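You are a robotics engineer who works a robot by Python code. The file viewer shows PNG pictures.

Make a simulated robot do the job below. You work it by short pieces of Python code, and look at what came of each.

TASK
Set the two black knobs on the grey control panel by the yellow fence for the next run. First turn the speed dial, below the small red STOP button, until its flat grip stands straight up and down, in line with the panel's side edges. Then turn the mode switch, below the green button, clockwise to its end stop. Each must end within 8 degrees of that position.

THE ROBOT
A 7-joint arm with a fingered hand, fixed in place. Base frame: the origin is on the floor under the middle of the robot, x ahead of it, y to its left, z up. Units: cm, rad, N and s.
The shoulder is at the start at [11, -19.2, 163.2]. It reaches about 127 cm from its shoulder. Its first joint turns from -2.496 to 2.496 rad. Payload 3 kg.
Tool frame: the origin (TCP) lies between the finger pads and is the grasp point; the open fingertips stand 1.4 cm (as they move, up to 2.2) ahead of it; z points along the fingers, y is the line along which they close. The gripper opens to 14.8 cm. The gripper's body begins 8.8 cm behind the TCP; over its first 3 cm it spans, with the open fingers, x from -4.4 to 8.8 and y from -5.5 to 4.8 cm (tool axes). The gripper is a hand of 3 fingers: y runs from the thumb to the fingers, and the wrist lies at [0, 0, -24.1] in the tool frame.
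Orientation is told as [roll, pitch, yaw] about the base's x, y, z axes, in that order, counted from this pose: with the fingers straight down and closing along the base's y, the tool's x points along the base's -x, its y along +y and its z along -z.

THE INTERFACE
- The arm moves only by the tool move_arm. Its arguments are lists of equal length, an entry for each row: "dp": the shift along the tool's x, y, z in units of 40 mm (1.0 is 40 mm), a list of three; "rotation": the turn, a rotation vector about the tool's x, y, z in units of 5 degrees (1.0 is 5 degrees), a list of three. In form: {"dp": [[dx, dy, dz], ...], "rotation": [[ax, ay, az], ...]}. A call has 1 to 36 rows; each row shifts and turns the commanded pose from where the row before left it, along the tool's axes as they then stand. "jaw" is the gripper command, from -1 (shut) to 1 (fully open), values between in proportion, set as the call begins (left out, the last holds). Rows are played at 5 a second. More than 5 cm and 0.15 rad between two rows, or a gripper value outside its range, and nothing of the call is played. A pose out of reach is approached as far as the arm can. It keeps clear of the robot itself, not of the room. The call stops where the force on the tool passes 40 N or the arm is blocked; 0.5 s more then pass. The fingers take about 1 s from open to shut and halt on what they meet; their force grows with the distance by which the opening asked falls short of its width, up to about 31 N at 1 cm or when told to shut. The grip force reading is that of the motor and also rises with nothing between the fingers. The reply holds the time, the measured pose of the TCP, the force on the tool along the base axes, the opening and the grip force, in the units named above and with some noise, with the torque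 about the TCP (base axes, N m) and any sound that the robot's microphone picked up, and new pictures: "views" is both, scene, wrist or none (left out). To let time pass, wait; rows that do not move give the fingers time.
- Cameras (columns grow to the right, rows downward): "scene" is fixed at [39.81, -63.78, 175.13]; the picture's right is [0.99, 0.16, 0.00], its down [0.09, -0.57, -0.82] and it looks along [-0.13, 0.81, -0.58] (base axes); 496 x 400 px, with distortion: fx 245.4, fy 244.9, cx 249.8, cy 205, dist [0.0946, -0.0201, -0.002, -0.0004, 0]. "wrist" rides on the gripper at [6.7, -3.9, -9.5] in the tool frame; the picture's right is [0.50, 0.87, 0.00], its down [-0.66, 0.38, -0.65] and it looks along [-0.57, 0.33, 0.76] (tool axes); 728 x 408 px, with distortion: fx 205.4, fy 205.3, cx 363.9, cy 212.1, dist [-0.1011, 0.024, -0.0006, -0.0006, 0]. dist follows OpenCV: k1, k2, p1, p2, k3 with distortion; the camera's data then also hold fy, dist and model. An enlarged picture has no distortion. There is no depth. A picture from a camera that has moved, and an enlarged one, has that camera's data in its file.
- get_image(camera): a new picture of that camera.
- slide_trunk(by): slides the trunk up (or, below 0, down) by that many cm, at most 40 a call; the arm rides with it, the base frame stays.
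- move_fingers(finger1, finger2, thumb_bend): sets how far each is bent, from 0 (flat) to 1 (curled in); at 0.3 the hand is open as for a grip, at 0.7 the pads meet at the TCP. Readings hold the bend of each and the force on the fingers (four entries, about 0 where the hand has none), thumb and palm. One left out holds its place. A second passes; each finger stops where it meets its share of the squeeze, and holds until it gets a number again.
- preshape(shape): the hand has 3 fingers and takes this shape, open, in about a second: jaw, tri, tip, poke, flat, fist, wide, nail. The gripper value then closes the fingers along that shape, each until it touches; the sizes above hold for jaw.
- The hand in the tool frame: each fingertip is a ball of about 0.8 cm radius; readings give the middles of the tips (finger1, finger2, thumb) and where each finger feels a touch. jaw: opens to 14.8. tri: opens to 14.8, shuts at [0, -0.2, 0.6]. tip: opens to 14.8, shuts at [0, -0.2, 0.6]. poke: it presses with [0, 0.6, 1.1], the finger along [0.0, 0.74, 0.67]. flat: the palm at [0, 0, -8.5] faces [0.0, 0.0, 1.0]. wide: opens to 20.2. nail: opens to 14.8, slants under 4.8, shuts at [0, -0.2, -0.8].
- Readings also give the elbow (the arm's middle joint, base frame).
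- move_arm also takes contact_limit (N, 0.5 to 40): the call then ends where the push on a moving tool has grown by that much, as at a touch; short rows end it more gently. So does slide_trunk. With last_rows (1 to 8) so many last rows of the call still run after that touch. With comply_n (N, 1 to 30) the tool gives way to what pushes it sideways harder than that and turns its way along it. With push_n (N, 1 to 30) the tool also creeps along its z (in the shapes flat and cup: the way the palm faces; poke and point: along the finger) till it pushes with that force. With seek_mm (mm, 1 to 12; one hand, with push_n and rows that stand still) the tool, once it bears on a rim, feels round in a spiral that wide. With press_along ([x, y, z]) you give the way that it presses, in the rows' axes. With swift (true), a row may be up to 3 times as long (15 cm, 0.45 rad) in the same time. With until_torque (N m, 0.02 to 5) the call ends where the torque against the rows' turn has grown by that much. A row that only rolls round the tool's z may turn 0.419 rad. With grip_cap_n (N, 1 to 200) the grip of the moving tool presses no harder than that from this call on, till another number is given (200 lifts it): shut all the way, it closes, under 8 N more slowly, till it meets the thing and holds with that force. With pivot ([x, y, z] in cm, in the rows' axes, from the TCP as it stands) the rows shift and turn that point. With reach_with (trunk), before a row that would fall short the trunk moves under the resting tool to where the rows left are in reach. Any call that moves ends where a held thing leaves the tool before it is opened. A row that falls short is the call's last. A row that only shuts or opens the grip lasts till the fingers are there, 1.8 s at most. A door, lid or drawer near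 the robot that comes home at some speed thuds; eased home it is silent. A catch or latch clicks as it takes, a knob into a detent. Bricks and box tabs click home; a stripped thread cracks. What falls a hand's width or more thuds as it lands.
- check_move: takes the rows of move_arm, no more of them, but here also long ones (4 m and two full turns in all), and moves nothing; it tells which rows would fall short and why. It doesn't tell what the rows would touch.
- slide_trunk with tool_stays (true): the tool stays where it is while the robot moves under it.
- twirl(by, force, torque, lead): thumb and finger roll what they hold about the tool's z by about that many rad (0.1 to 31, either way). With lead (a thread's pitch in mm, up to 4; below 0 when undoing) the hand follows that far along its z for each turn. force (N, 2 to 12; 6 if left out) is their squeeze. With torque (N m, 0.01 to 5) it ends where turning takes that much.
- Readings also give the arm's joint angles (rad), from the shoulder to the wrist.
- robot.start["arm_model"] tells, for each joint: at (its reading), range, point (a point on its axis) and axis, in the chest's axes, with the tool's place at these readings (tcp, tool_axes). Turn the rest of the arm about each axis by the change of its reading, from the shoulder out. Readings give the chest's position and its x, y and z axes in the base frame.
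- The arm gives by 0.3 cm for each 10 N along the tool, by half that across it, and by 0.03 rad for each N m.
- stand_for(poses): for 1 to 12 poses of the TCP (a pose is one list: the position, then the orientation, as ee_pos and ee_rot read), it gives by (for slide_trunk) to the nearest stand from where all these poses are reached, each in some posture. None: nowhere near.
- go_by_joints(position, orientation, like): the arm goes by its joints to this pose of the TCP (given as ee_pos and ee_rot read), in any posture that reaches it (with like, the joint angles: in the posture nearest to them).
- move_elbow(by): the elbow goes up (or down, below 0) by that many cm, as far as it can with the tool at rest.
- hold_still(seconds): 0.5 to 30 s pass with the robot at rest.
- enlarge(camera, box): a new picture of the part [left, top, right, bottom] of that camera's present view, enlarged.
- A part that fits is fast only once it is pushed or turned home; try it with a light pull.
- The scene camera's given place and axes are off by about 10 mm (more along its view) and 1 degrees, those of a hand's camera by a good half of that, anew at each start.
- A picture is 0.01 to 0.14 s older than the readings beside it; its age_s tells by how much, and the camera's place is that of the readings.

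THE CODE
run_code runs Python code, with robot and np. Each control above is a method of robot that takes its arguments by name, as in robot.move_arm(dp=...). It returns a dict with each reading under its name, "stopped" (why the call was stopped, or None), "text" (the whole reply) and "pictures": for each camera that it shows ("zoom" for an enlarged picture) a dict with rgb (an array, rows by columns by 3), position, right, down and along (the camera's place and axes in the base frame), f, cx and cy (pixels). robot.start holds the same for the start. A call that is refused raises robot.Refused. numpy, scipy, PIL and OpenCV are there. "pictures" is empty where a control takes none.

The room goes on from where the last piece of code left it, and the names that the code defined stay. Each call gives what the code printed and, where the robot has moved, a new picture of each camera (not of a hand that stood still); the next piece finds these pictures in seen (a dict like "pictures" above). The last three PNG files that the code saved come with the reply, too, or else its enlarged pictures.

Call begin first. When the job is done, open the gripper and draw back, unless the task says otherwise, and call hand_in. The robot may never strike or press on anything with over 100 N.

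Request:
begin()

```text
The code runs in /workdir/runs/start0.
clock: 0.0
ee_pos: [35.77, 54.78, 132.44]
ee_rot: [-0.001, 0.002, 0.001]
wrist_force: [-0.3, 0.9, 0.0]
wrist_torque: [0.01, 0.0, 0.0]
grip_width: 14.8
finger_force: 0.0
shape: jaw
bend: [0.3, 0.3, 0.3]
finger forces: [0.0, 0.0, 0.1, 0.0, 0.1, 0.0]
fingertips: [[7.13, 4.14, 0.61], [-7.1, 4.06, 0.58], [0.08, -8.27, 0.63]]
joint angles: [-1.897, 0.6, 0.419, 0.086, -0.192, -0.686, -0.592]
elbow: [21.33, 32.93, 157.52]
trunk travel left (down, up): [-75.0, 14.0]
chest position: [-0.07, 0.05, 154.76]
chest axes: [[1.0, 0.0, -0.0005], [0.0, 1.0, -0.001], [0.0005, 0.001, 1.0]]
at 0 s; pictures: scene, wrist
```

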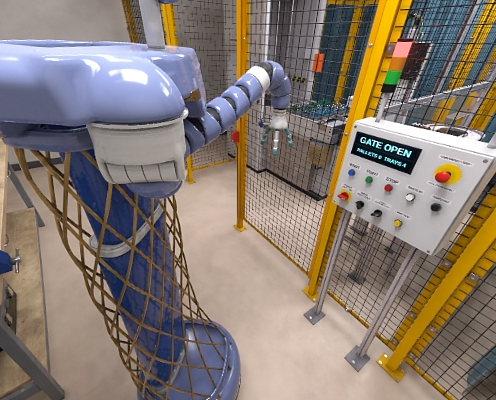

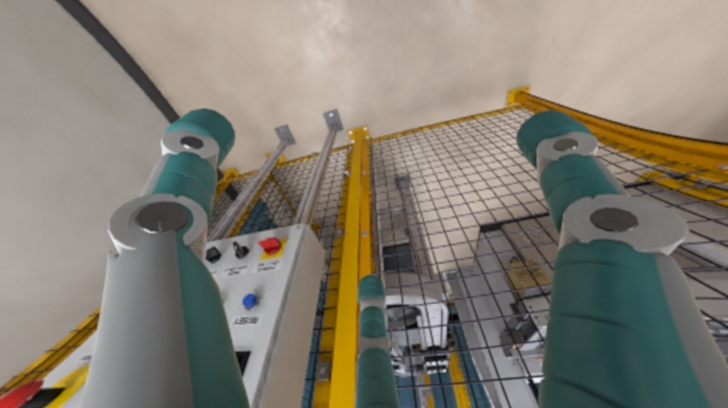

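```python
print(robot.start.keys())
print(robot.start["arm_model"])
for k,v in robot.start["pictures"].items():
    print(k,{a:b for a,b in v.items() if a!='rgb'})
r=robot.enlarge(camera="scene",box=[325,110,496,260])
print(r["text"])
r=robot.enlarge(camera="scene",box=[335,165,425,240])
print({a:b for a,b in r["pictures"]["zoom"].items() if a!='rgb'})
```

```text
dict_keys(['stopped', 'text', 'clock', 'ee_pos', 'ee_rot', 'wrist_force', 'wrist_torque', 'grip_width', 'finger_force', 'shape', 'bend', 'finger forces', 'fingertips', 'joint angles', 'elbow', 'trunk travel left (down, up)', 'chest position', 'chest axes', 'pictures', 'arm_model'])
{'at': [-1.89647, 0.59952, 0.41888, 0.0857, -0.19146, -0.68661, -0.59114], 'range': [[-2.46091, 2.46091], [-0.41888, 0.64577], [-0.62832, 0.62832], [-0.29671, 0.64577], [-2.86234, 2.86234], [-0.68068, 0.68068], [-3.00197, 3.00197]], 'point': [[10.92, -19.36, 8.49], [7.13, -8.07, -9.45], [5.44, 7.01, -6.0], [21.3, 33.01, 2.74], [25.2, 38.84, 6.48], [35.67, 54.49, 1.97], [35.68, 54.49, -4.03]], 'axis': [[0.0005, 0.001, -1.0], [2.8423, 0.9598, 0.0022], [-0.1437, 0.43, -1.9479], [3.4628, -1.8862, -0.6717], [0.4907, 0.7332, 0.4708], [2.4932, -1.6686, 0.0], [0.0006, 0.0009, -1.0]], 'slides': [False, False, False, False, False, False, False], 'tcp': [35.69, 54.51, -22.1], 'tool_axes': [[-1.0, -0.0014, -0.0006], [-0.0014, 1.0, 0.0009], [0.0006, 0.0009, -1.0]]}
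scene {'position': array([ 39.81, -63.78, 175.13]), 'right': array([0.9876, 0.1568, 0.    ]), 'down': array([ 0.0902, -0.5679, -0.8181]), 'along': array([-0.1283,  0.808 , -0.5751]), 'f': 245.4, 'cx': 249.8, 'cy': 205.0, 'fy': 244.9, 'dist': array([ 0.0946, -0.0201, -0.002 , -0.0004,  0.    ]), 'model': 'radial', 'age_s': 0.115}
wrist {'position': array([ 29.1 ,  51.04, 141.97]), 'right': array([-5.013e-01,  8.653e-01, -4.000e-04]), 'down': array([0.6549, 0.3797, 0.6535]), 'along': array([ 0.5656,  0.3273, -0.757 ]), 'f': 205.4, 'cx': 363.9, 'cy': 212.1, 'fy': 205.3, 'dist': array([-0.1011,  0.024 , -0.0006, -0.0006,  0.    ]), 'model': 'radial', 'age_s': 0.037}
2.67 times; it has an f, cx and cy of its own
{'position': array([ 39.81, -63.78, 175.13]), 'right': array([0.9876, 0.1568, 0.    ]), 'down': array([ 0.0902, -0.5679, -0.8181]), 'along': array([-0.1283,  0.808 , -0.5751]), 'f': 1303.3, 'cx': -423.0, 'cy': 209.6, 'age_s': 0.115}
at 0 s; pictures: 002_zoom.png, 003_zoom.png
```

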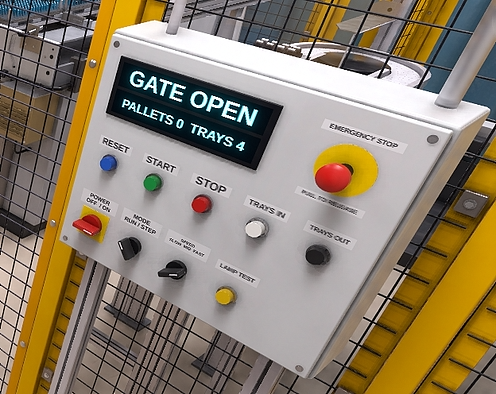

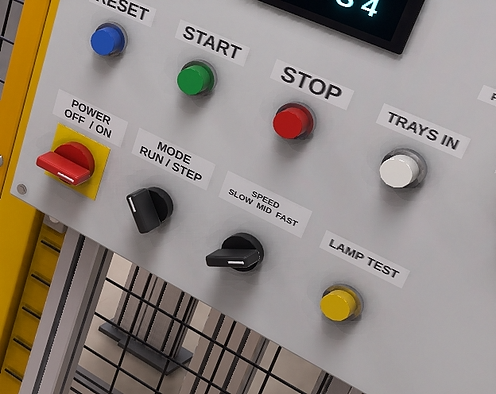

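```python
import cv2, pickle
from PIL import Image
def ray(p,u,v):
    K=np.array([[p['f'],0,p['cx']],[0,p.get('fy',p['f']),p['cy']],[0,0,1]],float)
    d=p.get('dist',None)
    if d is not None:
        n=cv2.undistortPointsIter(np.array([[[u,v]]],float),K,np.array(d,float),None,None,(cv2.TERM_CRITERIA_COUNT|cv2.TERM_CRITERIA_EPS,100,1e-9))[0,0]
    else: n=[(u-p['cx'])/p['f'],(v-p['cy'])/p['f']]
    r=n[0]*np.array(p['right'])+n[1]*np.array(p['down'])+np.array(p['along'])
    return np.array(p['position'],float),r/np.linalg.norm(r)
def tri(rs):
    A=np.zeros((3,3));b=np.zeros(3)
    for o,d in rs:
        M=np.eye(3)-np.outer(d,d);A+=M;b+=M@o
    x=np.linalg.solve(A,b)
    return x,[round(float(np.linalg.norm(np.cross(x-o,d))),2) for o,d in rs]
def proj(p,X):
    X=np.array(X,float)-p['position']
    c=np.array([X@p['right'],X@p['down'],X@p['along']])
    K=np.array([[p['f'],0,p['cx']],[0,p.get('fy',p['f']),p['cy']],[0,0,1]],float)
    d=p.get('dist',np.zeros(5))
    return cv2.projectPoints(c[None],np.zeros(3),np.zeros(3),K,np.array(d,float))[0][0,0]
S1=robot.enlarge(camera="scene",box=[335,165,425,240])["pictures"]["zoom"]
S0=robot.enlarge(camera="scene",box=[325,110,496,260])["pictures"]["zoom"]
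W0=robot.enlarge(camera="wrist",box=[190,215,340,335])["pictures"]["zoom"]
print({a:b for a,b in W0.items() if a!='rgb'},W0['rgb'].shape)
```

```text
{'position': array([ 29.1 ,  51.04, 141.97]), 'right': array([-5.013e-01,  8.653e-01, -4.000e-04]), 'down': array([0.6549, 0.3797, 0.6535]), 'along': array([ 0.5656,  0.3273, -0.757 ]), 'f': 634.4, 'cx': 695.9, 'cy': -9.2, 'age_s': 0.037} (409, 728, 3)
at 0 s; pictures: 004_zoom.png, 005_zoom.png, 006_zoom.png
```

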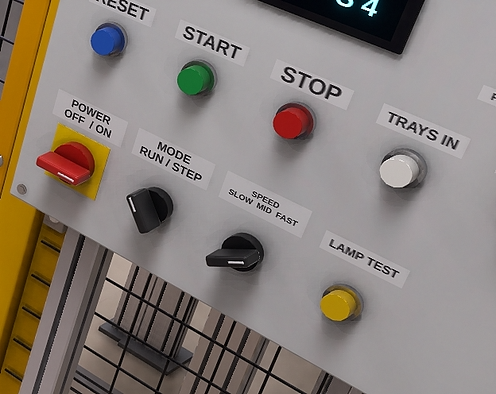

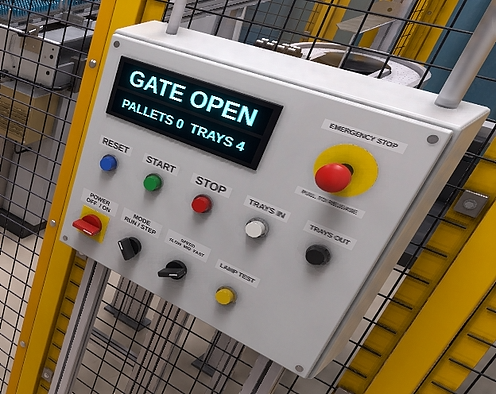

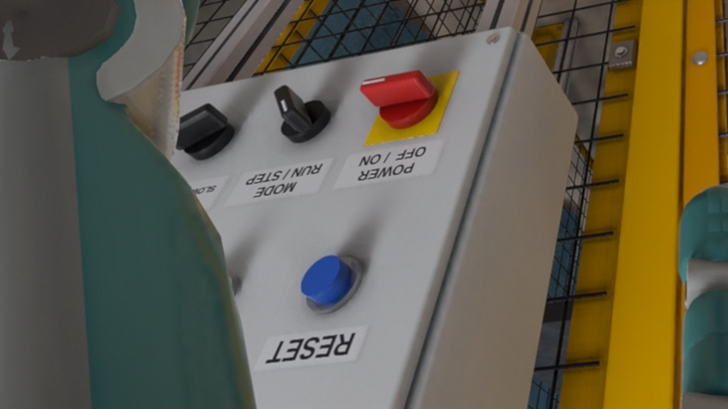

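```python
pts={'reset':((104,39),(326,277)),'screw':((21,189),(493,38)),'mode':((143,212),(288,103)),'power':((57,167),(392,84)),'ycornerBR':((94,200),(458,70)),'ycTL':((58,123),(436,134)),'ycTR':((110,146),(365,144)),'speed':((227,260),(192,118))}
for k,(a,b) in pts.items():
    print(k,tri([ray(S1,*a),ray(W0,*b)]))
```

```text
reset (array([ 71.7106547 ,  49.83481203, 121.94172795]), [2.92, 2.92])
screw (array([ 69.44981982,  54.4269612 , 101.40802091]), [2.86, 2.86])
mode (array([ 77.40279575,  42.12582297, 108.04290607]), [2.74, 2.74])
power (array([ 70.72767789,  48.62267567, 108.14442882]), [2.83, 2.83])
ycornerBR (array([ 76.11139741,  53.23271915, 101.15913697]), [2.3, 2.3])
ycTL (array([ 70.78254114,  52.79888007, 110.91660785]), [3.01, 3.01])
ycTR (array([ 74.79211484,  48.57873402, 111.09582005]), [2.8, 2.8])
speed (array([ 83.23808014,  35.73569097, 108.04739627]), [2.75, 2.75])
at 0 s; pictures: none, as the robot has not moved
```

```python
from scipy.spatial.transform import Rotation as Rot
sc=robot.start['pictures']['scene']
for nm,px in {'post1':(240,228),'post2':(311,296),'post3':(391,370),'leg1':(314,316),'leg2':(357,359),'far':(190,182)}.items():
    o,d=ray(sc,*px);print(nm,(o-d*o[2]/d[2]).round(1))
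R0=np.diag([-1.,1,-1])
def rpy2R(r): return Rot.from_euler('xyz',r).as_matrix()@R0
def R2rpy(R): return Rot.from_matrix(R@R0).as_euler('xyz')
def frame(z,xup_ang):
    z=np.array(z,float);z/=np.linalg.norm(z)
    x=np.array([0,0,1.])-z*z[2];x/=np.linalg.norm(x);y=np.cross(z,x)
    return np.c_[x,y,z]@Rot.from_rotvec([0,0,np.radians(xup_ang)]).as_matrix()
n=np.array([0.72,0.7,-0.1]);n/=np.linalg.norm(n)
K=np.array([80,39,108.])
for a in [0,45,90,135,180,-135,-90,-45]:
    R=frame(n,a)
    ps=[list(K-n*d)+list(R2rpy(R)) for d in (0,10,25)]
    r=robot.stand_for(poses=[[float(x) for x in p] for p in ps])
    print(a,r['text'])
```

```text
post1 [ -3.  137.3   0. ]
post2 [69.3 64.1  0. ]
post3 [114.5  20.6   0. ]
leg1 [70.6 47.4  0. ]
leg2 [95.5 23.1  0. ]
far [-92.1 225.1   0. ]
0 by: -10.0
45 by: -10.0
90 by: -10.0
135 by: -10.0
180 by: -10.0
-135 by: -10.0
-90 by: -10.0
-45 by: -10.0
at 0 s; pictures: scene, wrist
```

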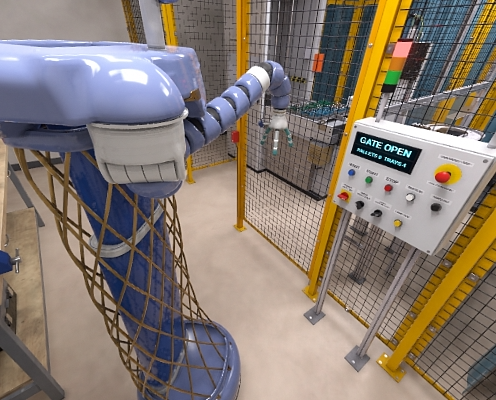

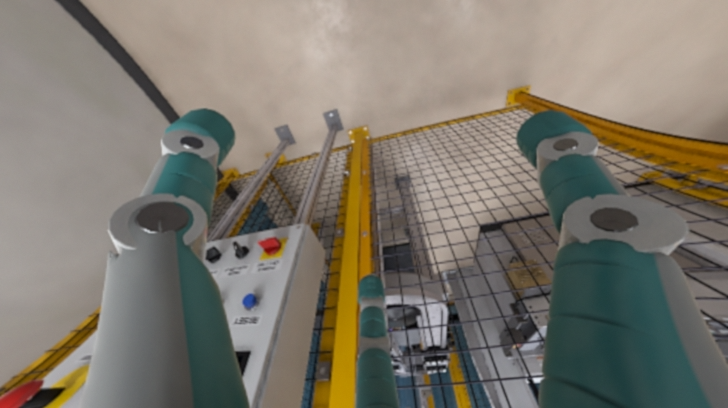

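```python
last=robot.start
def cur():
    return np.array(last['ee_pos'],float),rpy2R(last['ee_rot'])
def rows(p0,Ra,p1,Rb,step=2.0,astep=0.08,nmin=1):
    rv=Rot.from_matrix(Ra.T@Rb).as_rotvec()
    n=int(max(nmin,np.ceil(np.linalg.norm(p1-p0)/step),np.ceil(np.linalg.norm(rv)/astep)))
    dp=[];ro=[];R=Ra.copy()
    for i in range(n):
        dp.append([float(x) for x in R.T@(p1-p0)/n/4]);ro.append([float(x) for x in np.degrees(rv)/n/5])
        R=R@Rot.from_rotvec(rv/n).as_matrix()
    return dp,ro
n=np.array([0.707,0.707,0])
p0,Ra=cur()
for a in [0,90,180,-90,135,-135]:
    dp,ro=rows(p0,Ra,np.array([55,15,118.]),frame(n,a),3,0.12)
    print(a,len(dp),robot.check_move(dp=dp,rotation=ro)['text'])
```

```text
0 22 would fall short: row 2, 3, 4, 5, 6, 7, 8, 9, 10, 11, 12, 13, 14, 15, 16, 17, 18, 19, 20, 21 (row 2: joint 3, 6 at its end (1 is at the shoulder); short by 0.3 cm and 0.017 rad; another posture of the arm reaches the last pose; with reach_with the robot looks for a place from which the rows are in reach)
fingertips at the last pose, as now bent (base frame): [[58.3, 12.4, 125.2], [58.4, 12.4, 111.0], [49.7, 21.1, 118.1]]
90 22 would fall short: row 4, 5, 6, 7, 8, 9, 10, 11, 12, 13, 14, 15, 16, 17, 18, 19, 20, 21, 22 (row 4: the arm would meet the robot's body; short by 2.0 cm and 0.122 rad; another posture of the arm reaches the last pose; with reach_with the robot looks for a place from which the rows are in reach)
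fingertips at the last pose, as now bent (base frame): [[60.5, 10.3, 114.0], [50.4, 20.3, 114.0], [55.5, 15.3, 126.3]]
180 16 would fall short: row 2, 3, 4, 5, 6, 7, 8, 9, 10, 11, 12, 13, 14, 15, 16 (row 2: the arm would meet the robot's body; short by 1.7 cm and 0.07 rad; another posture of the arm reaches the last pose; with reach_with the robot looks for a place from which the rows are in reach)
fingertips at the last pose, as now bent (base frame): [[52.6, 18.2, 111.0], [52.5, 18.2, 125.2], [61.3, 9.5, 118.1]]
-90 16 would fall short: row 2, 3, 4, 5, 6, 7, 8, 9, 10, 11, 12, 13, 14, 15, 16 (row 2: joint 3, 6 at its end (1 is at the shoulder); short by 1.9 cm and 0.07 rad; the last pose is in reach with the trunk moved by 5.0 cm; with reach_with the robot looks for a place from which the rows are in reach)
fingertips at the last pose, as now bent (base frame): [[50.4, 20.3, 122.2], [60.4, 10.2, 122.2], [55.4, 15.3, 109.9]]
135 18 would fall short: row 3, 4, 5, 6, 7, 8, 9, 10, 11, 12, 13, 14, 15, 16, 17, 18 (row 3: the arm would meet the robot's body; short by 2.7 cm and 0.122 rad; another posture of the arm reaches the last pose; with reach_with the robot looks for a place from which the rows are in reach)
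fingertips at the last pose, as now bent (base frame): [[57.0, 13.8, 110.2], [49.9, 20.9, 120.2], [59.6, 11.2, 123.9]]
-135 16 would fall short: row 2, 3, 4, 5, 6, 7, 8, 9, 10, 11, 12, 13, 14, 15, 16 (row 2: joint 3, 6 at its end (1 is at the shoulder); short by 1.9 cm and 0.07 rad; another posture of the arm reaches the last pose; with reach_with the robot looks for a place from which the rows are in reach)
fingertips at the last pose, as now bent (base frame): [[49.9, 20.9, 116.0], [56.9, 13.8, 126.0], [59.6, 11.2, 112.3]]
at 0 s; pictures: scene, wrist
```

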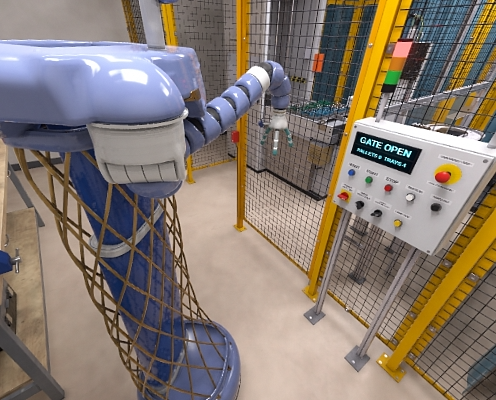

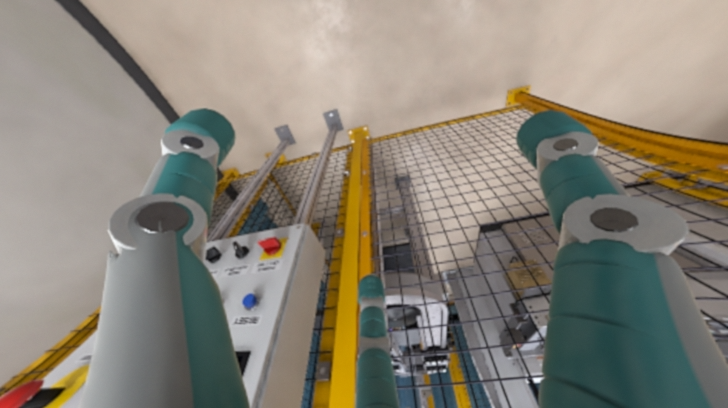

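```python
from scipy.optimize import least_squares
am=robot.start['arm_model']
q0=np.array(am['at']);rng=np.array(am['range']);PT=np.array(am['point']);AX=np.array(am['axis'])
T0=np.array(am['tcp']);TA=np.array(am['tool_axes']).T
chest0=np.array(robot.start['chest position'])
def fk(q,dz=0,pts=False):
    R=np.eye(3);t=np.zeros(3);P=[]
    for i in range(7):
        P.append(R@PT[i]+t)
        Ri=Rot.from_rotvec(AX[i]*(q[i]-q0[i])).as_matrix()
        ti=PT[i]-Ri@PT[i]
        t=R@ti+t;R=R@Ri
    off=chest0+[0,0,dz]
    if pts: return np.array(P+[R@T0+t])+off
    return R@T0+t+off,R@TA
def ik(p,R,dz,qi,w=0.02):
    mid=rng.mean(1);half=(rng[:,1]-rng[:,0])/2
    def f(q):
        pp,RR=fk(q,dz)
        return np.r_[pp-p,30*Rot.from_matrix(RR.T@R).as_rotvec(),w*((q-mid)/half)**3*5]
    s=least_squares(f,np.clip(qi,rng[:,0]+1e-3,rng[:,1]-1e-3),bounds=(rng[:,0],rng[:,1]))
    return s.x,np.linalg.norm(s.fun[:6])
print(fk(q0,0,True).round(1))
np.set_printoptions(precision=2,suppress=True,linewidth=160)
rs=np.random.RandomState(0)
K=np.array([78,36,110.])
for dz in (0,-15,-30,-45):
  for d in (0,25):
    sols=[]
    for k in range(14):
        q,e=ik(K-n*d,frame(n,0),dz,rs.uniform(rng[:,0],rng[:,1]))
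        if e<0.3 and not any(np.abs(q-s).max()<0.3 for s in sols): sols.append(q)
    print('dz',dz,'d',d)
    for s in sols: print('   ',s,fk(s,dz,True)[3])
```

```text
[[ 10.8 -19.3 163.2]
 [  7.1  -8.  145.3]
 [  5.4   7.1 148.8]
 [ 21.2  33.1 157.5]
 [ 25.1  38.9 161.2]
 [ 35.6  54.5 156.7]
 [ 35.6  54.5 150.7]
 [ 35.6  54.6 132.7]]
dz 0 d 0
    [-0.26  0.16 -0.25  0.35  0.49 -0.19  0.7 ] [ 42.17   1.25 109.37]
    [-0.16  0.18 -0.25  0.26  1.06 -0.12  0.09] [ 45.54  -1.76 110.35]
    [-1.1   0.16  0.14  0.25 -1.69 -0.06 -2.76] [ 38.04   7.49 106.77]
    [-1.38  0.1   0.42  0.09 -2.79 -0.2  -1.05] [ 41.97   1.56 111.94]
    [-0.2   0.38 -0.33 -0.05  0.02  0.19  1.29] [ 56.89   5.93 131.94]
dz 0 d 25
    [ 1.81 -0.18 -0.27 -0.13  0.59 -0.13 -1.65] [ 24.98 -16.68 106.94]
    [ 0.06 -0.09 -0.38  0.53  0.78 -0.4   0.15] [ 17.69  -1.21 107.57]
    [-0.88 -0.01  0.4   0.41  2.49  0.05 -0.12] [ 40.11 -24.27 108.03]
    [-0.75 -0.   -0.07  0.41 -2.6   0.02 -2.26] [21.67 -7.58 98.97]
    [-1.07 -0.06  0.27  0.61 -0.42 -0.31  2.39] [ 31.88 -20.79 102.95]
    [-1.64 -0.23  0.49  0.49 -0.94 -0.42 -2.67] [ 40.7  -23.18 117.86]
    [ 1.8  -0.19 -0.48 -0.19 -1.31 -0.03  0.51] [ 33.51 -22.02 115.31]
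    [ 0.17  0.34 -0.52 -0.24  0.01  0.42  1.11] [ 55.12  -2.78 132.63]
dz -15 d 0
    [ 0.14  0.43 -0.61 -0.28 -2.86 -0.43 -1.92] [ 52.29   1.49 126.93]
    [-0.33  0.19 -0.34  0.48  0.04 -0.35  0.98] [40.07  8.29 99.19]
    [-0.07  0.49 -0.43 -0.11  0.3   0.18  1.24] [ 56.97   4.68 131.16]
    [ 0.15  0.19 -0.47  0.13  1.62 -0.07 -0.82] [ 47.37  -2.24 104.27]
    [-1.27  0.51  0.4  -0.17 -0.45  0.26  1.93] [ 49.88  20.13 133.33]
    [-1.43  0.11  0.49  0.2  -2.17 -0.05 -1.61] [ 43.65   2.22 100.67]
dz -15 d 25
    [ 1.79 -0.2  -0.43 -0.2   0.19  0.   -1.09] [ 31.87 -18.74  98.34]
dz -30 d 0
    [-1.22  0.23  0.45  0.27 -2.52  0.11 -1.5 ] [49.69  5.89 90.78]
    [ 0.27  0.31 -0.58  0.07  1.63  0.01 -0.64] [ 52.87  -4.26 102.08]
    [-0.37  0.27 -0.4   0.52 -0.2  -0.46  1.08] [42.53 13.78 92.65]
dz -30 d 25
    [ 1.73 -0.28 -0.48 -0.23  0.43  0.13 -1.39] [ 34.61 -12.62  90.02]
    [-0.92  0.2   0.42  0.53 -2.77  0.37 -1.03] [53.67 -6.97 87.81]
dz -45 d 0
    [-0.06  0.37 -0.5   0.18  2.6   0.14 -1.47] [51.61  6.66 89.29]
    [-0.35  0.38 -0.43  0.51 -0.37 -0.53  1.2 ] [46.49 16.08 88.78]
    [-1.22  0.35  0.44  0.26 -2.53  0.21 -1.67] [51.88 13.18 86.5 ]
    [ 0.25  0.46 -0.59  0.04  2.11  0.05 -0.71] [55.45 -3.96 99.44]
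dz -45 d 25
    [ 1.66 -0.41 -0.5  -0.22  0.44  0.23 -1.63] [35.57 -4.3  85.97]
    [-1.02  0.37  0.48  0.52 -2.53  0.5  -1.14] [58.21  2.64 88.92]
at 0 s; pictures: none, as the robot has not moved
```

```python
mid=rng.mean(1);half=(rng[:,1]-rng[:,0])/2
for name,qi in {'A':[-1.27,0.51,0.4,-0.17,-0.45,0.26,1.93-3.14],'B':[-0.2,0.38,-0.33,-0.05,0.02,0.19,1.29],'C':[-1.1,0.16,0.14,0.25,-1.69,-0.06,0.4],'D':[-0.26,0.16,-0.25,0.35,0.49,-0.19,0.7]}.items():
  for dz in (10,0,-10,-20):
    q=np.array(qi);print(name,dz)
    for d in (-3,5,12,20,28):
        q,e=ik(K-n*d,frame(n,180 if name in 'AC' else 0),dz,q,w=0.005)
        print('   ',d,q,round(e,2),'margin',round(np.abs((q-mid)/half).max(),2),fk(q,dz,True)[3])
```

```text
A 10
    -3 [-1.01  0.3   0.17  0.04 -0.09  0.16 -1.28] 0.0 margin 0.43 [ 48.87  15.6  130.87]
    5 [-1.16  0.31  0.26 -0.07 -0.08  0.28 -1.22] 0.0 margin 0.51 [ 47.61  17.85 133.79]
    12 [-1.29  0.3   0.33 -0.12 -0.05  0.36 -1.15] 0.0 margin 0.63 [ 45.41  18.24 133.63]
    20 [-1.43  0.26  0.4  -0.17  0.02  0.43 -1.05] 0.0 margin 0.73 [ 42.07  17.81 131.85]
    28 [-1.61  0.2   0.44 -0.2   0.17  0.48 -0.89] 0.0 margin 0.8 [ 37.13  16.67 128.61]
A 0
    -3 [-1.18  0.38  0.29 -0.06 -0.22  0.22 -1.16] 0.0 margin 0.5 [ 49.25  20.56 131.83]
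    5 [-1.28  0.39  0.36 -0.14 -0.23  0.31 -1.16] 0.0 margin 0.67 [ 48.08  20.64 133.53]
    12 [-1.36  0.37  0.42 -0.19 -0.23  0.39 -1.14] 0.0 margin 0.78 [ 46.77  20.09 133.32]
    20 [-1.46  0.34  0.49 -0.24 -0.2   0.46 -1.07] 0.0 margin 0.87 [ 44.59  19.14 131.42]
    28 [-1.61  0.27  0.55 -0.27 -0.09  0.52 -0.9 ] 0.0 margin 0.94 [ 40.44  18.08 127.63]
A -10
    -3 [-1.28  0.46  0.37 -0.11 -0.39  0.22 -1.12] 0.0 margin 0.64 [ 48.86  21.75 131.57]
    5 [-1.32  0.47  0.44 -0.19 -0.41  0.32 -1.2 ] 0.0 margin 0.78 [ 48.95  20.1  133.97]
    12 [-1.36  0.47  0.49 -0.25 -0.44  0.39 -1.25] 0.0 margin 0.9 [ 48.96  18.33 134.38]
    20 [-1.43  0.45  0.57 -0.3  -0.48  0.47 -1.26] 0.0 margin 1.0 [ 47.92  16.4  133.1 ]
    28 [-1.58  0.35  0.63 -0.3  -0.36  0.54 -1.04] 2.67 margin 1.0 [ 43.81  16.43 126.51]
A -20
    -3 [-1.34  0.54  0.43 -0.14 -0.57  0.2  -1.13] 0.0 margin 0.8 [ 48.16  20.39 131.09]
    5 [-1.29  0.58  0.46 -0.24 -0.54  0.29 -1.35] 0.0 margin 0.88 [ 50.35  16.27 134.85]
    12 [-1.32  0.59  0.53 -0.3  -0.59  0.35 -1.46] 0.0 margin 1.0 [ 50.75  12.61 135.71]
    20 [-1.43  0.56  0.63 -0.3  -0.67  0.41 -1.39] 4.06 margin 1.0 [ 48.78  11.98 131.76]
    28 [-1.46  0.44  0.63 -0.3  -0.55  0.54 -1.2 ] 9.09 margin 1.0 [ 47.88  13.85 122.89]
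B 10
    -3 [-0.45  0.29 -0.17  0.08 -0.2   0.11  1.54] 0.0 margin 0.51 [ 51.4    8.62 129.38]
    5 [-0.23  0.31 -0.28 -0.03 -0.14  0.22  1.35] 0.0 margin 0.45 [ 54.19   4.8  133.34]
    12 [-0.1   0.3  -0.34 -0.09 -0.14  0.29  1.26] 0.0 margin 0.57 [ 54.67   1.71 134.22]
    20 [ 0.06  0.28 -0.4  -0.14 -0.19  0.35  1.16] 0.0 margin 0.68 [ 54.18  -2.5  133.68]
    28 [ 0.26  0.24 -0.45 -0.19 -0.3   0.39  1.02] 0.0 margin 0.77 [ 52.78  -8.08 131.93]
B 0
    -3 [-0.24  0.37 -0.3  -0.01  0.    0.15  1.31] 0.0 margin 0.48 [ 56.47   6.72 130.44]
    5 [-0.13  0.38 -0.37 -0.1   0.04  0.25  1.26] 0.0 margin 0.59 [ 57.03   4.52 133.43]
    12 [-0.03  0.38 -0.42 -0.16  0.05  0.31  1.23] 0.0 margin 0.71 [ 56.67   2.4  134.2 ]
    20 [ 0.09  0.36 -0.48 -0.21  0.04  0.38  1.17] 0.0 margin 0.82 [ 55.82  -0.47 133.66]
    28 [ 0.23  0.33 -0.54 -0.26 -0.02  0.44  1.06] 0.0 margin 0.91 [ 54.63  -4.51 131.77]
B -10
    -3 [-0.13  0.44 -0.38 -0.06  0.2   0.15  1.21] 0.0 margin 0.61 [ 57.81   5.37 129.83]
    5 [-0.07  0.47 -0.44 -0.15  0.22  0.25  1.28] 0.0 margin 0.69 [ 56.82   4.8  133.55]
    12 [-0.02  0.48 -0.49 -0.21  0.24  0.32  1.31] 0.0 margin 0.82 [ 55.49   4.27 134.91]
    20 [ 0.04  0.47 -0.54 -0.27  0.27  0.4   1.33] 0.0 margin 0.95 [ 53.9    3.43 134.83]
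    28 [ 0.2   0.43 -0.63 -0.3   0.25  0.45  1.25] 0.92 margin 1.0 [ 52.48  -0.67 132.5 ]
B -20
    -3 [ 0.02  0.49 -0.47 -0.05  0.47  0.1   1.05] 0.0 margin 0.75 [ 57.21   1.92 126.3 ]
    5 [-0.06  0.57 -0.48 -0.19  0.36  0.23  1.39] 0.0 margin 0.85 [ 53.84   5.76 133.7 ]
    12 [-0.08  0.59 -0.51 -0.26  0.37  0.31  1.52] 0.0 margin 0.93 [ 51.19   7.36 135.63]
    20 [ 0.05  0.6  -0.63 -0.3   0.46  0.36  1.58] 0.76 margin 1.0 [ 47.26   5.55 135.31]
    28 [ 0.12  0.52 -0.63 -0.3   0.36  0.44  1.42] 6.82 margin 1.0 [ 50.71   2.69 128.99]
C 10
    -3 [-0.73  0.21 -0.06  0.24 -0.65 -0.01 -1.01] 0.0 margin 0.34 [ 42.42   9.61 120.44]
    5 [-0.97  0.12  0.05  0.32 -1.07 -0.06 -0.41] 0.0 margin 0.4 [ 34.52   4.01 113.49]
    12 [-1.11  0.05  0.12  0.36 -1.19 -0.1  -0.14] 0.0 margin 0.45 [ 30.74  -3.45 110.78]
    20 [-1.2  -0.02  0.14  0.4  -1.36 -0.14  0.08] 0.0 margin 0.49 [ 26.9  -11.62 109.79]
    28 [-1.21 -0.08  0.11  0.43 -1.53 -0.16  0.19] 0.0 margin 0.55 [ 21.96 -18.1  109.73]
C 0
    -3 [-1.17  0.18  0.2   0.25 -1.29 -0.06  0.05] 0.0 margin 0.48 [ 39.72  10.07 109.54]
    5 [-1.41  0.06  0.35  0.25 -1.65 -0.12  0.82] 0.0 margin 0.58 [ 37.52  -0.78 107.16]
    12 [-0.49  0.09 -0.31  0.32 -2.36  0.04  0.19] 0.0 margin 0.82 [ 27.11   6.6  107.07]
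    20 [-0.52  0.04 -0.3   0.38 -2.45  0.08  0.28] 0.0 margin 0.86 [ 21.49   3.74 105.05]
    28 [-0.55 -0.01 -0.29  0.43 -2.46  0.12  0.32] 0.0 margin 0.86 [ 16.11   0.55 103.86]
C -10
    -3 [-1.36  0.16  0.37  0.2  -1.74 -0.05  0.81] 0.0 margin 0.61 [ 41.49   8.68 103.16]
    5 [-0.33  0.14 -0.41  0.26 -2.77  0.02  0.46] 0.0 margin 0.97 [ 33.12   9.47 103.6 ]
    12 [-0.42  0.1  -0.36  0.34 -2.85  0.09  0.61] 0.0 margin 0.99 [28.94  8.1  99.63]
    20 [-0.47  0.07 -0.34  0.41 -2.86  0.15  0.64] 0.0 margin 1.0 [24.35  6.35 97.34]
    28 [-0.5   0.03 -0.34  0.48 -2.84  0.2   0.64] 0.0 margin 0.99 [20.03  4.5  96.12]
C -20
    -3 [-1.38  0.18  0.46  0.2  -2.11 -0.    1.3 ] 0.0 margin 0.74 [44.73  7.58 97.83]
    5 [-1.07  0.16  0.36  0.31 -2.8   0.08  1.87] 0.0 margin 0.98 [47.98 -1.44 92.86]
    12 [-1.05  0.12  0.43  0.37 -2.86  0.12  2.11] 0.35 margin 1.0 [48.36 -8.73 93.28]
    20 [-0.93  0.11  0.39  0.45 -2.86  0.19  2.07] 1.27 margin 1.0 [ 47.53 -12.34  90.8 ]
    28 [-0.84  0.1   0.35  0.53 -2.86  0.27  2.05] 1.78 margin 1.0 [ 46.6  -14.52  88.93]
D 10
    -3 [-1.01  0.19  0.21  0.26  0.2  -0.03  1.71] 0.0 margin 0.57 [ 45.46   5.69 120.95]
    5 [-0.61  0.14  0.06  0.34  0.92 -0.09  0.78] 0.0 margin 0.35 [ 42.76  -5.39 114.34]
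    12 [-0.4   0.08 -0.04  0.37  1.12 -0.14  0.41] 0.0 margin 0.42 [ 36.14  -9.49 111.12]
    20 [-0.05 -0.01 -0.19  0.36  1.33 -0.23 -0.2 ] 0.0 margin 0.47 [ 25.6   -9.87 110.95]
    28 [ 0.07 -0.08 -0.2   0.43  1.26 -0.3  -0.13] 0.0 margin 0.53 [ 17.38 -10.81 111.31]
D 0
    -3 [-0.26  0.21 -0.21  0.27  0.79 -0.12  0.46] 0.0 margin 0.33 [ 47.62   0.48 111.81]
    5 [-0.19  0.11 -0.3   0.4   0.52 -0.23  0.57] 0.0 margin 0.48 [ 36.7    0.21 107.52]
    12 [-0.1   0.04 -0.35  0.45  0.6  -0.29  0.38] 0.0 margin 0.59 [ 29.37  -0.55 106.59]
    20 [-0.01 -0.04 -0.38  0.5   0.7  -0.36  0.22] 0.0 margin 0.7 [ 21.8   -0.89 107.02]
    28 [ 0.1  -0.11 -0.37  0.54  0.84 -0.43  0.12] 0.0 margin 0.78 [ 15.43  -1.57 107.83]
D -10
    -3 [-0.33  0.2  -0.29  0.42  0.12 -0.28  1.02] 0.0 margin 0.51 [ 42.76   6.61 103.3 ]
    5 [-0.26  0.13 -0.37  0.49  0.18 -0.34  0.8 ] 0.0 margin 0.68 [ 35.26   5.69 100.99]
    12 [-0.22  0.07 -0.42  0.55  0.26 -0.4   0.62] 0.0 margin 0.79 [ 28.95   5.39 100.61]
    20 [-0.17 -0.   -0.47  0.6   0.37 -0.46  0.46] 0.0 margin 0.91 [ 22.49   5.05 101.32]
    28 [-0.09 -0.08 -0.49  0.65  0.53 -0.51  0.34] 0.0 margin 1.0 [ 16.92   4.36 102.7 ]
D -20
    -3 [-0.36  0.23 -0.34  0.47 -0.05 -0.36  1.09] 0.0 margin 0.62 [43.18 10.3  97.55]
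    5 [-0.33  0.18 -0.41  0.55 -0.04 -0.43  0.9 ] 0.0 margin 0.79 [36.44 10.52 95.75]
    12 [-0.34  0.13 -0.46  0.61 -0.03 -0.49  0.75] 0.0 margin 0.93 [31.01 11.04 95.63]
    20 [-0.23  0.05 -0.63  0.65  0.08 -0.53  0.34] 1.07 margin 1.0 [ 23.6   11.08 101.19]
    28 [-0.08 -0.07 -0.63  0.65  0.48 -0.55  0.15] 4.47 margin 1.0 [ 19.04   8.16 100.12]
at 0 s; pictures: none, as the robot has not moved
```

```python
dz=8
pv=np.array([57,20,118.]);Rv=frame([0.707,0.707,-0.15],180)
qv,e=ik(pv,Rv,dz,[-1.5,0.25,0.42,-0.18,0.1,0.45,-1.0],w=0.005);print(qv,e)
for t in np.linspace(0,1,11):
    q=q0+(qv-q0)*t
    P=fk(q,dz,True);print(round(t,1),P[3],P[5],P[7],'x+y',round(P[7,0]+P[7,1],1))
```

```text
[-1.61  0.33  0.55 -0.29 -0.25  0.48 -1.04] 5.6415856261467974e-05
0.0 [ 21.23  33.06 165.5 ] [ 35.6   54.54 164.73] [ 35.62  54.56 140.66] x+y 90.2
0.1 [ 23.17  33.14 162.59] [ 38.11  53.39 156.63] [ 41.67  55.19 132.9 ] x+y 96.9
0.2 [ 25.18  32.91 159.72] [ 40.45  50.74 148.89] [ 47.37  54.24 126.1 ] x+y 101.6
0.3 [ 27.22  32.35 156.91] [ 42.45  46.75 141.76] [ 52.38  51.94 120.46] x+y 104.3
0.4 [ 29.28  31.49 154.18] [ 43.98  41.62 135.48] [ 56.45  48.53 116.09] x+y 105.0
0.5 [ 31.32  30.33 151.56] [ 44.94  35.61 130.23] [ 59.41  44.3  113.06] x+y 103.7
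0.6 [ 33.33  28.88 149.06] [ 45.26  29.02 126.13] [ 61.16  39.52 111.41] x+y 100.7
0.7 [ 35.27  27.17 146.71] [ 44.9   22.17 123.24] [ 61.7   34.46 111.14] x+y 96.2
0.8 [ 37.13  25.21 144.51] [ 43.89  15.38 121.57] [ 61.1   29.37 112.21] x+y 90.5
0.9 [ 38.89  23.02 142.48] [ 42.28   8.96 121.05] [ 59.49  24.48 114.54] x+y 84.0
1.0 [ 40.54  20.63 140.63] [ 40.17   3.17 121.57] [ 57.  20. 118.] x+y 77.0
at 0 s; pictures: none, as the robot has not moved
```

```python
def simpath(qa,qb,dz):
    m=[fk(qa+(qb-qa)*t,dz,True) for t in np.linspace(0,1,11)]
    return max(P[7,0]+P[7,1] for P in m),min(P[7,2] for P in m)
way=[(np.array([40,45,124.]),frame([0.15,0.15,-1],180)),(np.array([48,33,115.]),frame([0.5,0.5,-0.7],180)),(pv,Rv)]
q=q0.copy();qs=[]
for p,R in way:
    qn,e=ik(p,R,dz,q,w=0.005);print(qn,round(e,3),simpath(q,qn,dz),fk(qn,dz,True)[3]);q=qn;qs.append(qn)
```

```text
[-1.58  0.63  0.28 -0.21 -0.31 -0.27 -1.14] 0.0 (np.float64(92.64528033463492), np.float64(123.99997561691868)) [ 30.4   31.11 170.44]
[-1.72  0.52  0.55 -0.3  -0.32  0.14 -1.4 ] 0.0 (np.float64(85.18726292587036), np.float64(114.61096426666487)) [ 35.95  25.96 157.29]
[-1.61  0.33  0.55 -0.29 -0.25  0.48 -1.04] 0.0 (np.float64(82.2094492604569), np.float64(114.74963214387495)) [ 40.54  20.63 140.63]
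at 0 s; pictures: none, as the robot has not moved
```

```python
def L(a): return [float(x) for x in a]
def show(r,keys=('clock','stopped','ee_pos','ee_rot','wrist_force','wrist_torque','grip_width','finger_force','joint angles','elbow')):
    print({k:r.get(k) for k in keys})
last=robot.slide_trunk(by=8);show(last)
for (p,R),q in zip(way,qs):
    last=robot.go_by_joints(position=L(p),orientation=L(R2rpy(R)),like=L(q));show(last)
    if last['stopped']: break
```

```text
{'clock': 1.5, 'stopped': None, 'ee_pos': [35.73, 54.82, 140.39], 'ee_rot': [-0.001, 0.002, 0.001], 'wrist_force': [-0.2, -0.7, -0.5], 'wrist_torque': [0.02, -0.05, 0.01], 'grip_width': 14.8, 'finger_force': 0.0, 'joint angles': [-1.894, 0.599, 0.417, 0.086, -0.188, -0.686, -0.59], 'elbow': [21.26, 33.3, 165.35]}
{'clock': 8.4, 'stopped': None, 'ee_pos': [40.03, 44.99, 123.78], 'ee_rot': [0.002, -0.218, 0.783], 'wrist_force': [-0.5, 0.2, 0.1], 'wrist_torque': [-0.02, -0.03, 0.0], 'grip_width': 14.8, 'finger_force': 0.0, 'joint angles': [-0.675, 0.253, -0.62, 0.367, -1.157, -0.691, -1.552], 'elbow': [18.72, 22.87, 142.39]}
{'clock': 12.4, 'stopped': None, 'ee_pos': [48.02, 33.06, 115.02], 'ee_rot': [0.0, -0.787, 0.78], 'wrist_force': [0.1, 0.1, -0.2], 'wrist_torque': [-0.02, -0.01, -0.02], 'grip_width': 14.8, 'finger_force': 0.1, 'joint angles': [-1.042, 0.052, -0.344, 0.599, -0.709, -0.518, -1.874], 'elbow': [12.45, 8.86, 123.1]}
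{'clock': 18.2, 'stopped': None, 'ee_pos': [56.94, 20.08, 117.92], 'ee_rot': [0.024, -1.423, 0.762], 'wrist_force': [0.4, -0.2, -0.1], 'wrist_torque': [-0.03, -0.01, -0.02], 'grip_width': 14.8, 'finger_force': 0.1, 'joint angles': [-0.749, -0.093, 0.501, 0.59, -0.141, -0.23, -0.469], 'elbow': [30.21, -25.22, 118.97]}
at 18 s; pictures: scene, wrist
```

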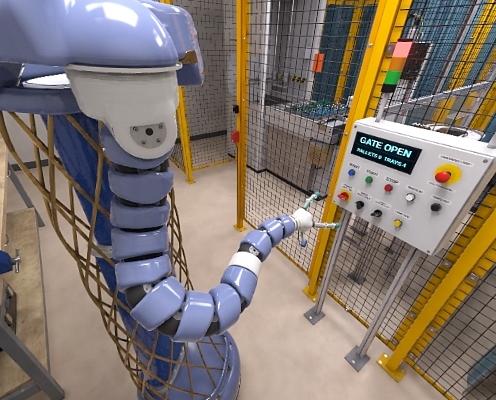

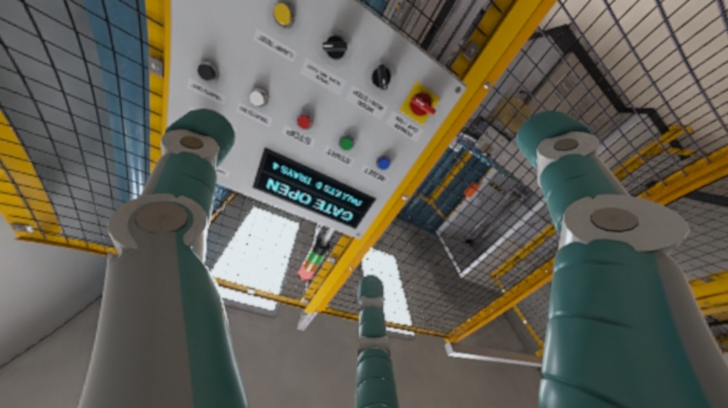

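```python
print(fk(np.array(last['joint angles']),8)[0])
V1=robot.get_image(camera='wrist')['pictures']['wrist']
Z1=robot.enlarge(camera='wrist',box=[160,0,480,250])['pictures']['zoom']
Z1b=robot.enlarge(camera='wrist',box=[300,15,470,130])['pictures']['zoom']
for z in (V1,Z1,Z1b):print({a:b for a,b in z.items() if a!='rgb'},z['rgb'].shape)
```

```text
[ 68.19   1.44 116.03]
{'position': array([ 52.38,  10.05, 112.55]), 'right': array([-0.67,  0.56, -0.49]), 'down': array([-0.65, -0.12,  0.75]), 'along': array([0.36, 0.82, 0.45]), 'f': 205.4, 'cx': 363.9, 'cy': 212.1, 'fy': 205.3, 'dist': array([-0.1 ,  0.02, -0.  , -0.  ,  0.  ]), 'model': 'radial', 'age_s': 0.025} (408, 728, 3)
{'position': array([ 52.38,  10.05, 112.55]), 'right': array([-0.67,  0.56, -0.49]), 'down': array([-0.65, -0.12,  0.75]), 'along': array([0.36, 0.82, 0.45]), 'f': 302.2, 'cx': 434.9, 'cy': 347.2, 'age_s': 0.025} (409, 728, 3)
{'position': array([ 52.38,  10.05, 112.55]), 'right': array([-0.67,  0.56, -0.49]), 'down': array([-0.65, -0.12,  0.75]), 'along': array([0.36, 0.82, 0.45]), 'f': 624.8, 'cx': 291.2, 'cy': 662.4, 'age_s': 0.025} (409, 728, 3)
at 18 s; pictures: 029_zoom.png, 030_zoom.png
```

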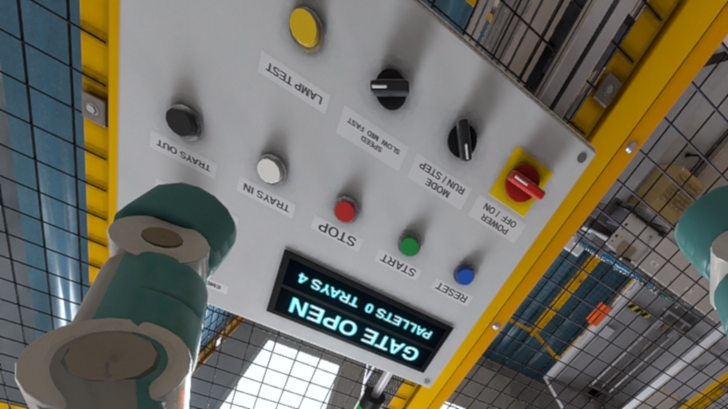

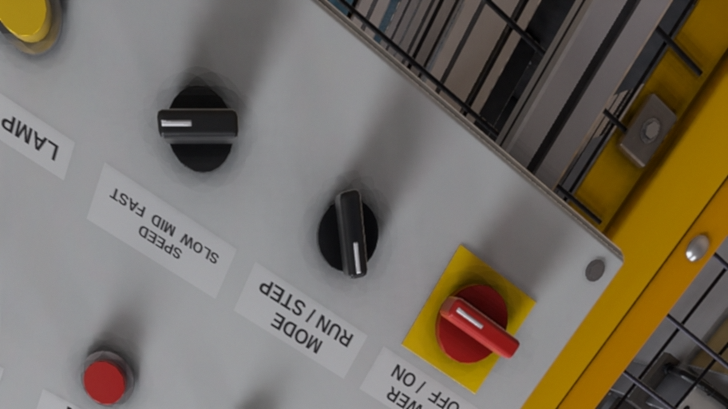

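```python
pts={'reset':((104,39),(326,277),(464,275)),'screw':((21,189),(493,38),(582,157)),'ycTL':((58,123),(436,134),(524,216)),'ycTR':((110,146),(365,144),(489,192)),'ycBR':((94,200),None,(518,146))}
for k,(a,b,c) in pts.items():
    print(k,'S+Z',tri([ray(S1,*a),ray(Z1,*c)]), 'W+Z',tri([ray(W0,*b),ray(Z1,*c)]) if b else None)
def check(p,R):
    p0,Ra=cur();dp,ro=rows(p0,Ra,np.array(p,float),R,3,0.12)
    return robot.check_move(dp=dp,rotation=ro)['text']
def goto(p,R,step=2.0,astep=0.08,views='none',**kw):
    global last
    p0,Ra=cur();dp,ro=rows(p0,Ra,np.array(p,float),R,step,astep)
    for i in range(0,len(dp),36):
        last=robot.move_arm(dp=dp[i:i+36],rotation=ro[i:i+36],**kw)
        if last['stopped']:break
    show(last);return last
for p in ([66,14,116],[56,32,120],[64,26,116]):
    print(p,check(p,Rv))
```

```text
reset S+Z (array([ 69.7 ,  44.93, 121.29]), [0.09, 0.09]) W+Z (array([ 73.28,  51.1 , 123.53]), [0.75, 0.75])
screw S+Z (array([ 65.66,  44.96, 104.88]), [0.03, 0.03]) W+Z (array([ 70.27,  55.37, 103.19]), [0.85, 0.85])
ycTL S+Z (array([ 67.75,  45.84, 111.95]), [0.01, 0.01]) W+Z (array([ 71.86,  54.  , 112.54]), [0.91, 0.91])
ycTR S+Z (array([ 71.79,  42.88, 111.82]), [0.18, 0.18]) W+Z (array([ 76.14,  49.71, 112.43]), [0.83, 0.83])
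ycBR S+Z (array([ 71.06,  41.52, 106.94]), [0.44, 0.44]) W+Z None
[66, 14, 116] every row is in reach
fingertips at the last pose, as now bent (base frame): [[62.9, 16.5, 109.0], [64.3, 18.0, 123.0], [72.3, 8.5, 116.1]]
[56, 32, 120] every row is in reach
fingertips at the last pose, as now bent (base frame): [[52.9, 34.5, 112.9], [54.3, 36.0, 127.0], [62.3, 26.6, 120.0]]
[64, 26, 116] every row is in reach
fingertips at the last pose, as now bent (base frame): [[60.8, 28.5, 108.9], [62.3, 30.0, 123.0], [70.3, 20.5, 116.0]]
at 18 s; pictures: scene, wrist
```

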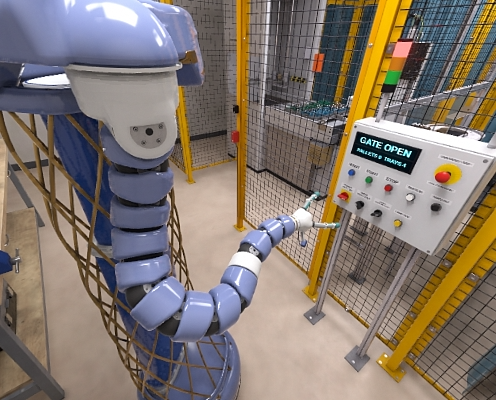

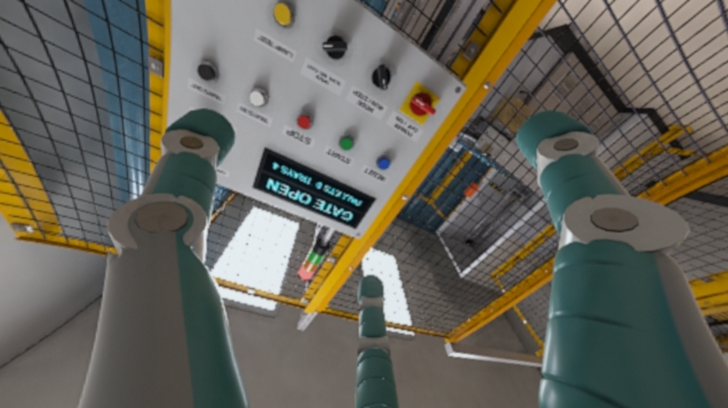

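```python
views=[V1]
for p in ([68,12,110],[50,32,110],[62,24,104]):
    t=check(p,Rv);print(p,t[:120])
    if 'every row' in t:
        goto(p,Rv)
        last=robot.hold_still(seconds=0.6)
        v=robot.get_image(camera='wrist')['pictures']['wrist'];views.append(v)
        Image.fromarray(v['rgb']).resize((1456,816),Image.LANCZOS).save(f'v{len(views)-1}.png')
```

```text
[68, 12, 110] every row is in reach
fingertips at the last pose, as now bent (base frame): [[64.9, 14.4, 103.0], [66.3, 16.0, 117.0], 
{'clock': 21.2, 'stopped': None, 'ee_pos': [68.01, 11.83, 110.2], 'ee_rot': [-0.013, -1.421, 0.801], 'wrist_force': [0.8, -0.2, -0.7], 'wrist_torque': [0.0, 0.0, 0.03], 'grip_width': 14.8, 'finger_force': 0.0, 'joint angles': [-0.728, -0.075, 0.489, 0.461, -0.154, -0.061, -0.459], 'elbow': [32.42, -28.73, 116.44]}
[50, 32, 110] every row is in reach
fingertips at the last pose, as now bent (base frame): [[46.8, 34.7, 102.8], [48.3, 36.2, 116.8], 
{'clock': 25.2, 'stopped': None, 'ee_pos': [50.13, 32.12, 110.09], 'ee_rot': [-0.007, -1.423, 0.789], 'wrist_force': [-0.2, -0.8, 0.5], 'wrist_torque': [0.01, 0.01, 0.01], 'grip_width': 14.8, 'finger_force': 0.0, 'joint angles': [-1.171, -0.059, 0.141, 0.503, -0.651, -0.215, -0.661], 'elbow': [21.46, -11.8, 109.48]}
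[62, 24, 104] every row is in reach
fingertips at the last pose, as now bent (base frame): [[58.7, 26.6, 96.7], [60.2, 28.0, 110.7], [
{'clock': 28.0, 'stopped': None, 'ee_pos': [61.85, 24.09, 103.97], 'ee_rot': [0.003, -1.422, 0.782], 'wrist_force': [-0.2, 0.5, -0.9], 'wrist_torque': [0.01, -0.02, 0.0], 'grip_width': 14.8, 'finger_force': 0.1, 'joint angles': [-0.939, -0.045, 0.234, 0.428, -0.524, -0.086, -0.569], 'elbow': [27.22, -17.54, 108.61]}
at 29 s; pictures: scene, wrist, v1.png, v2.png, v3.png
```

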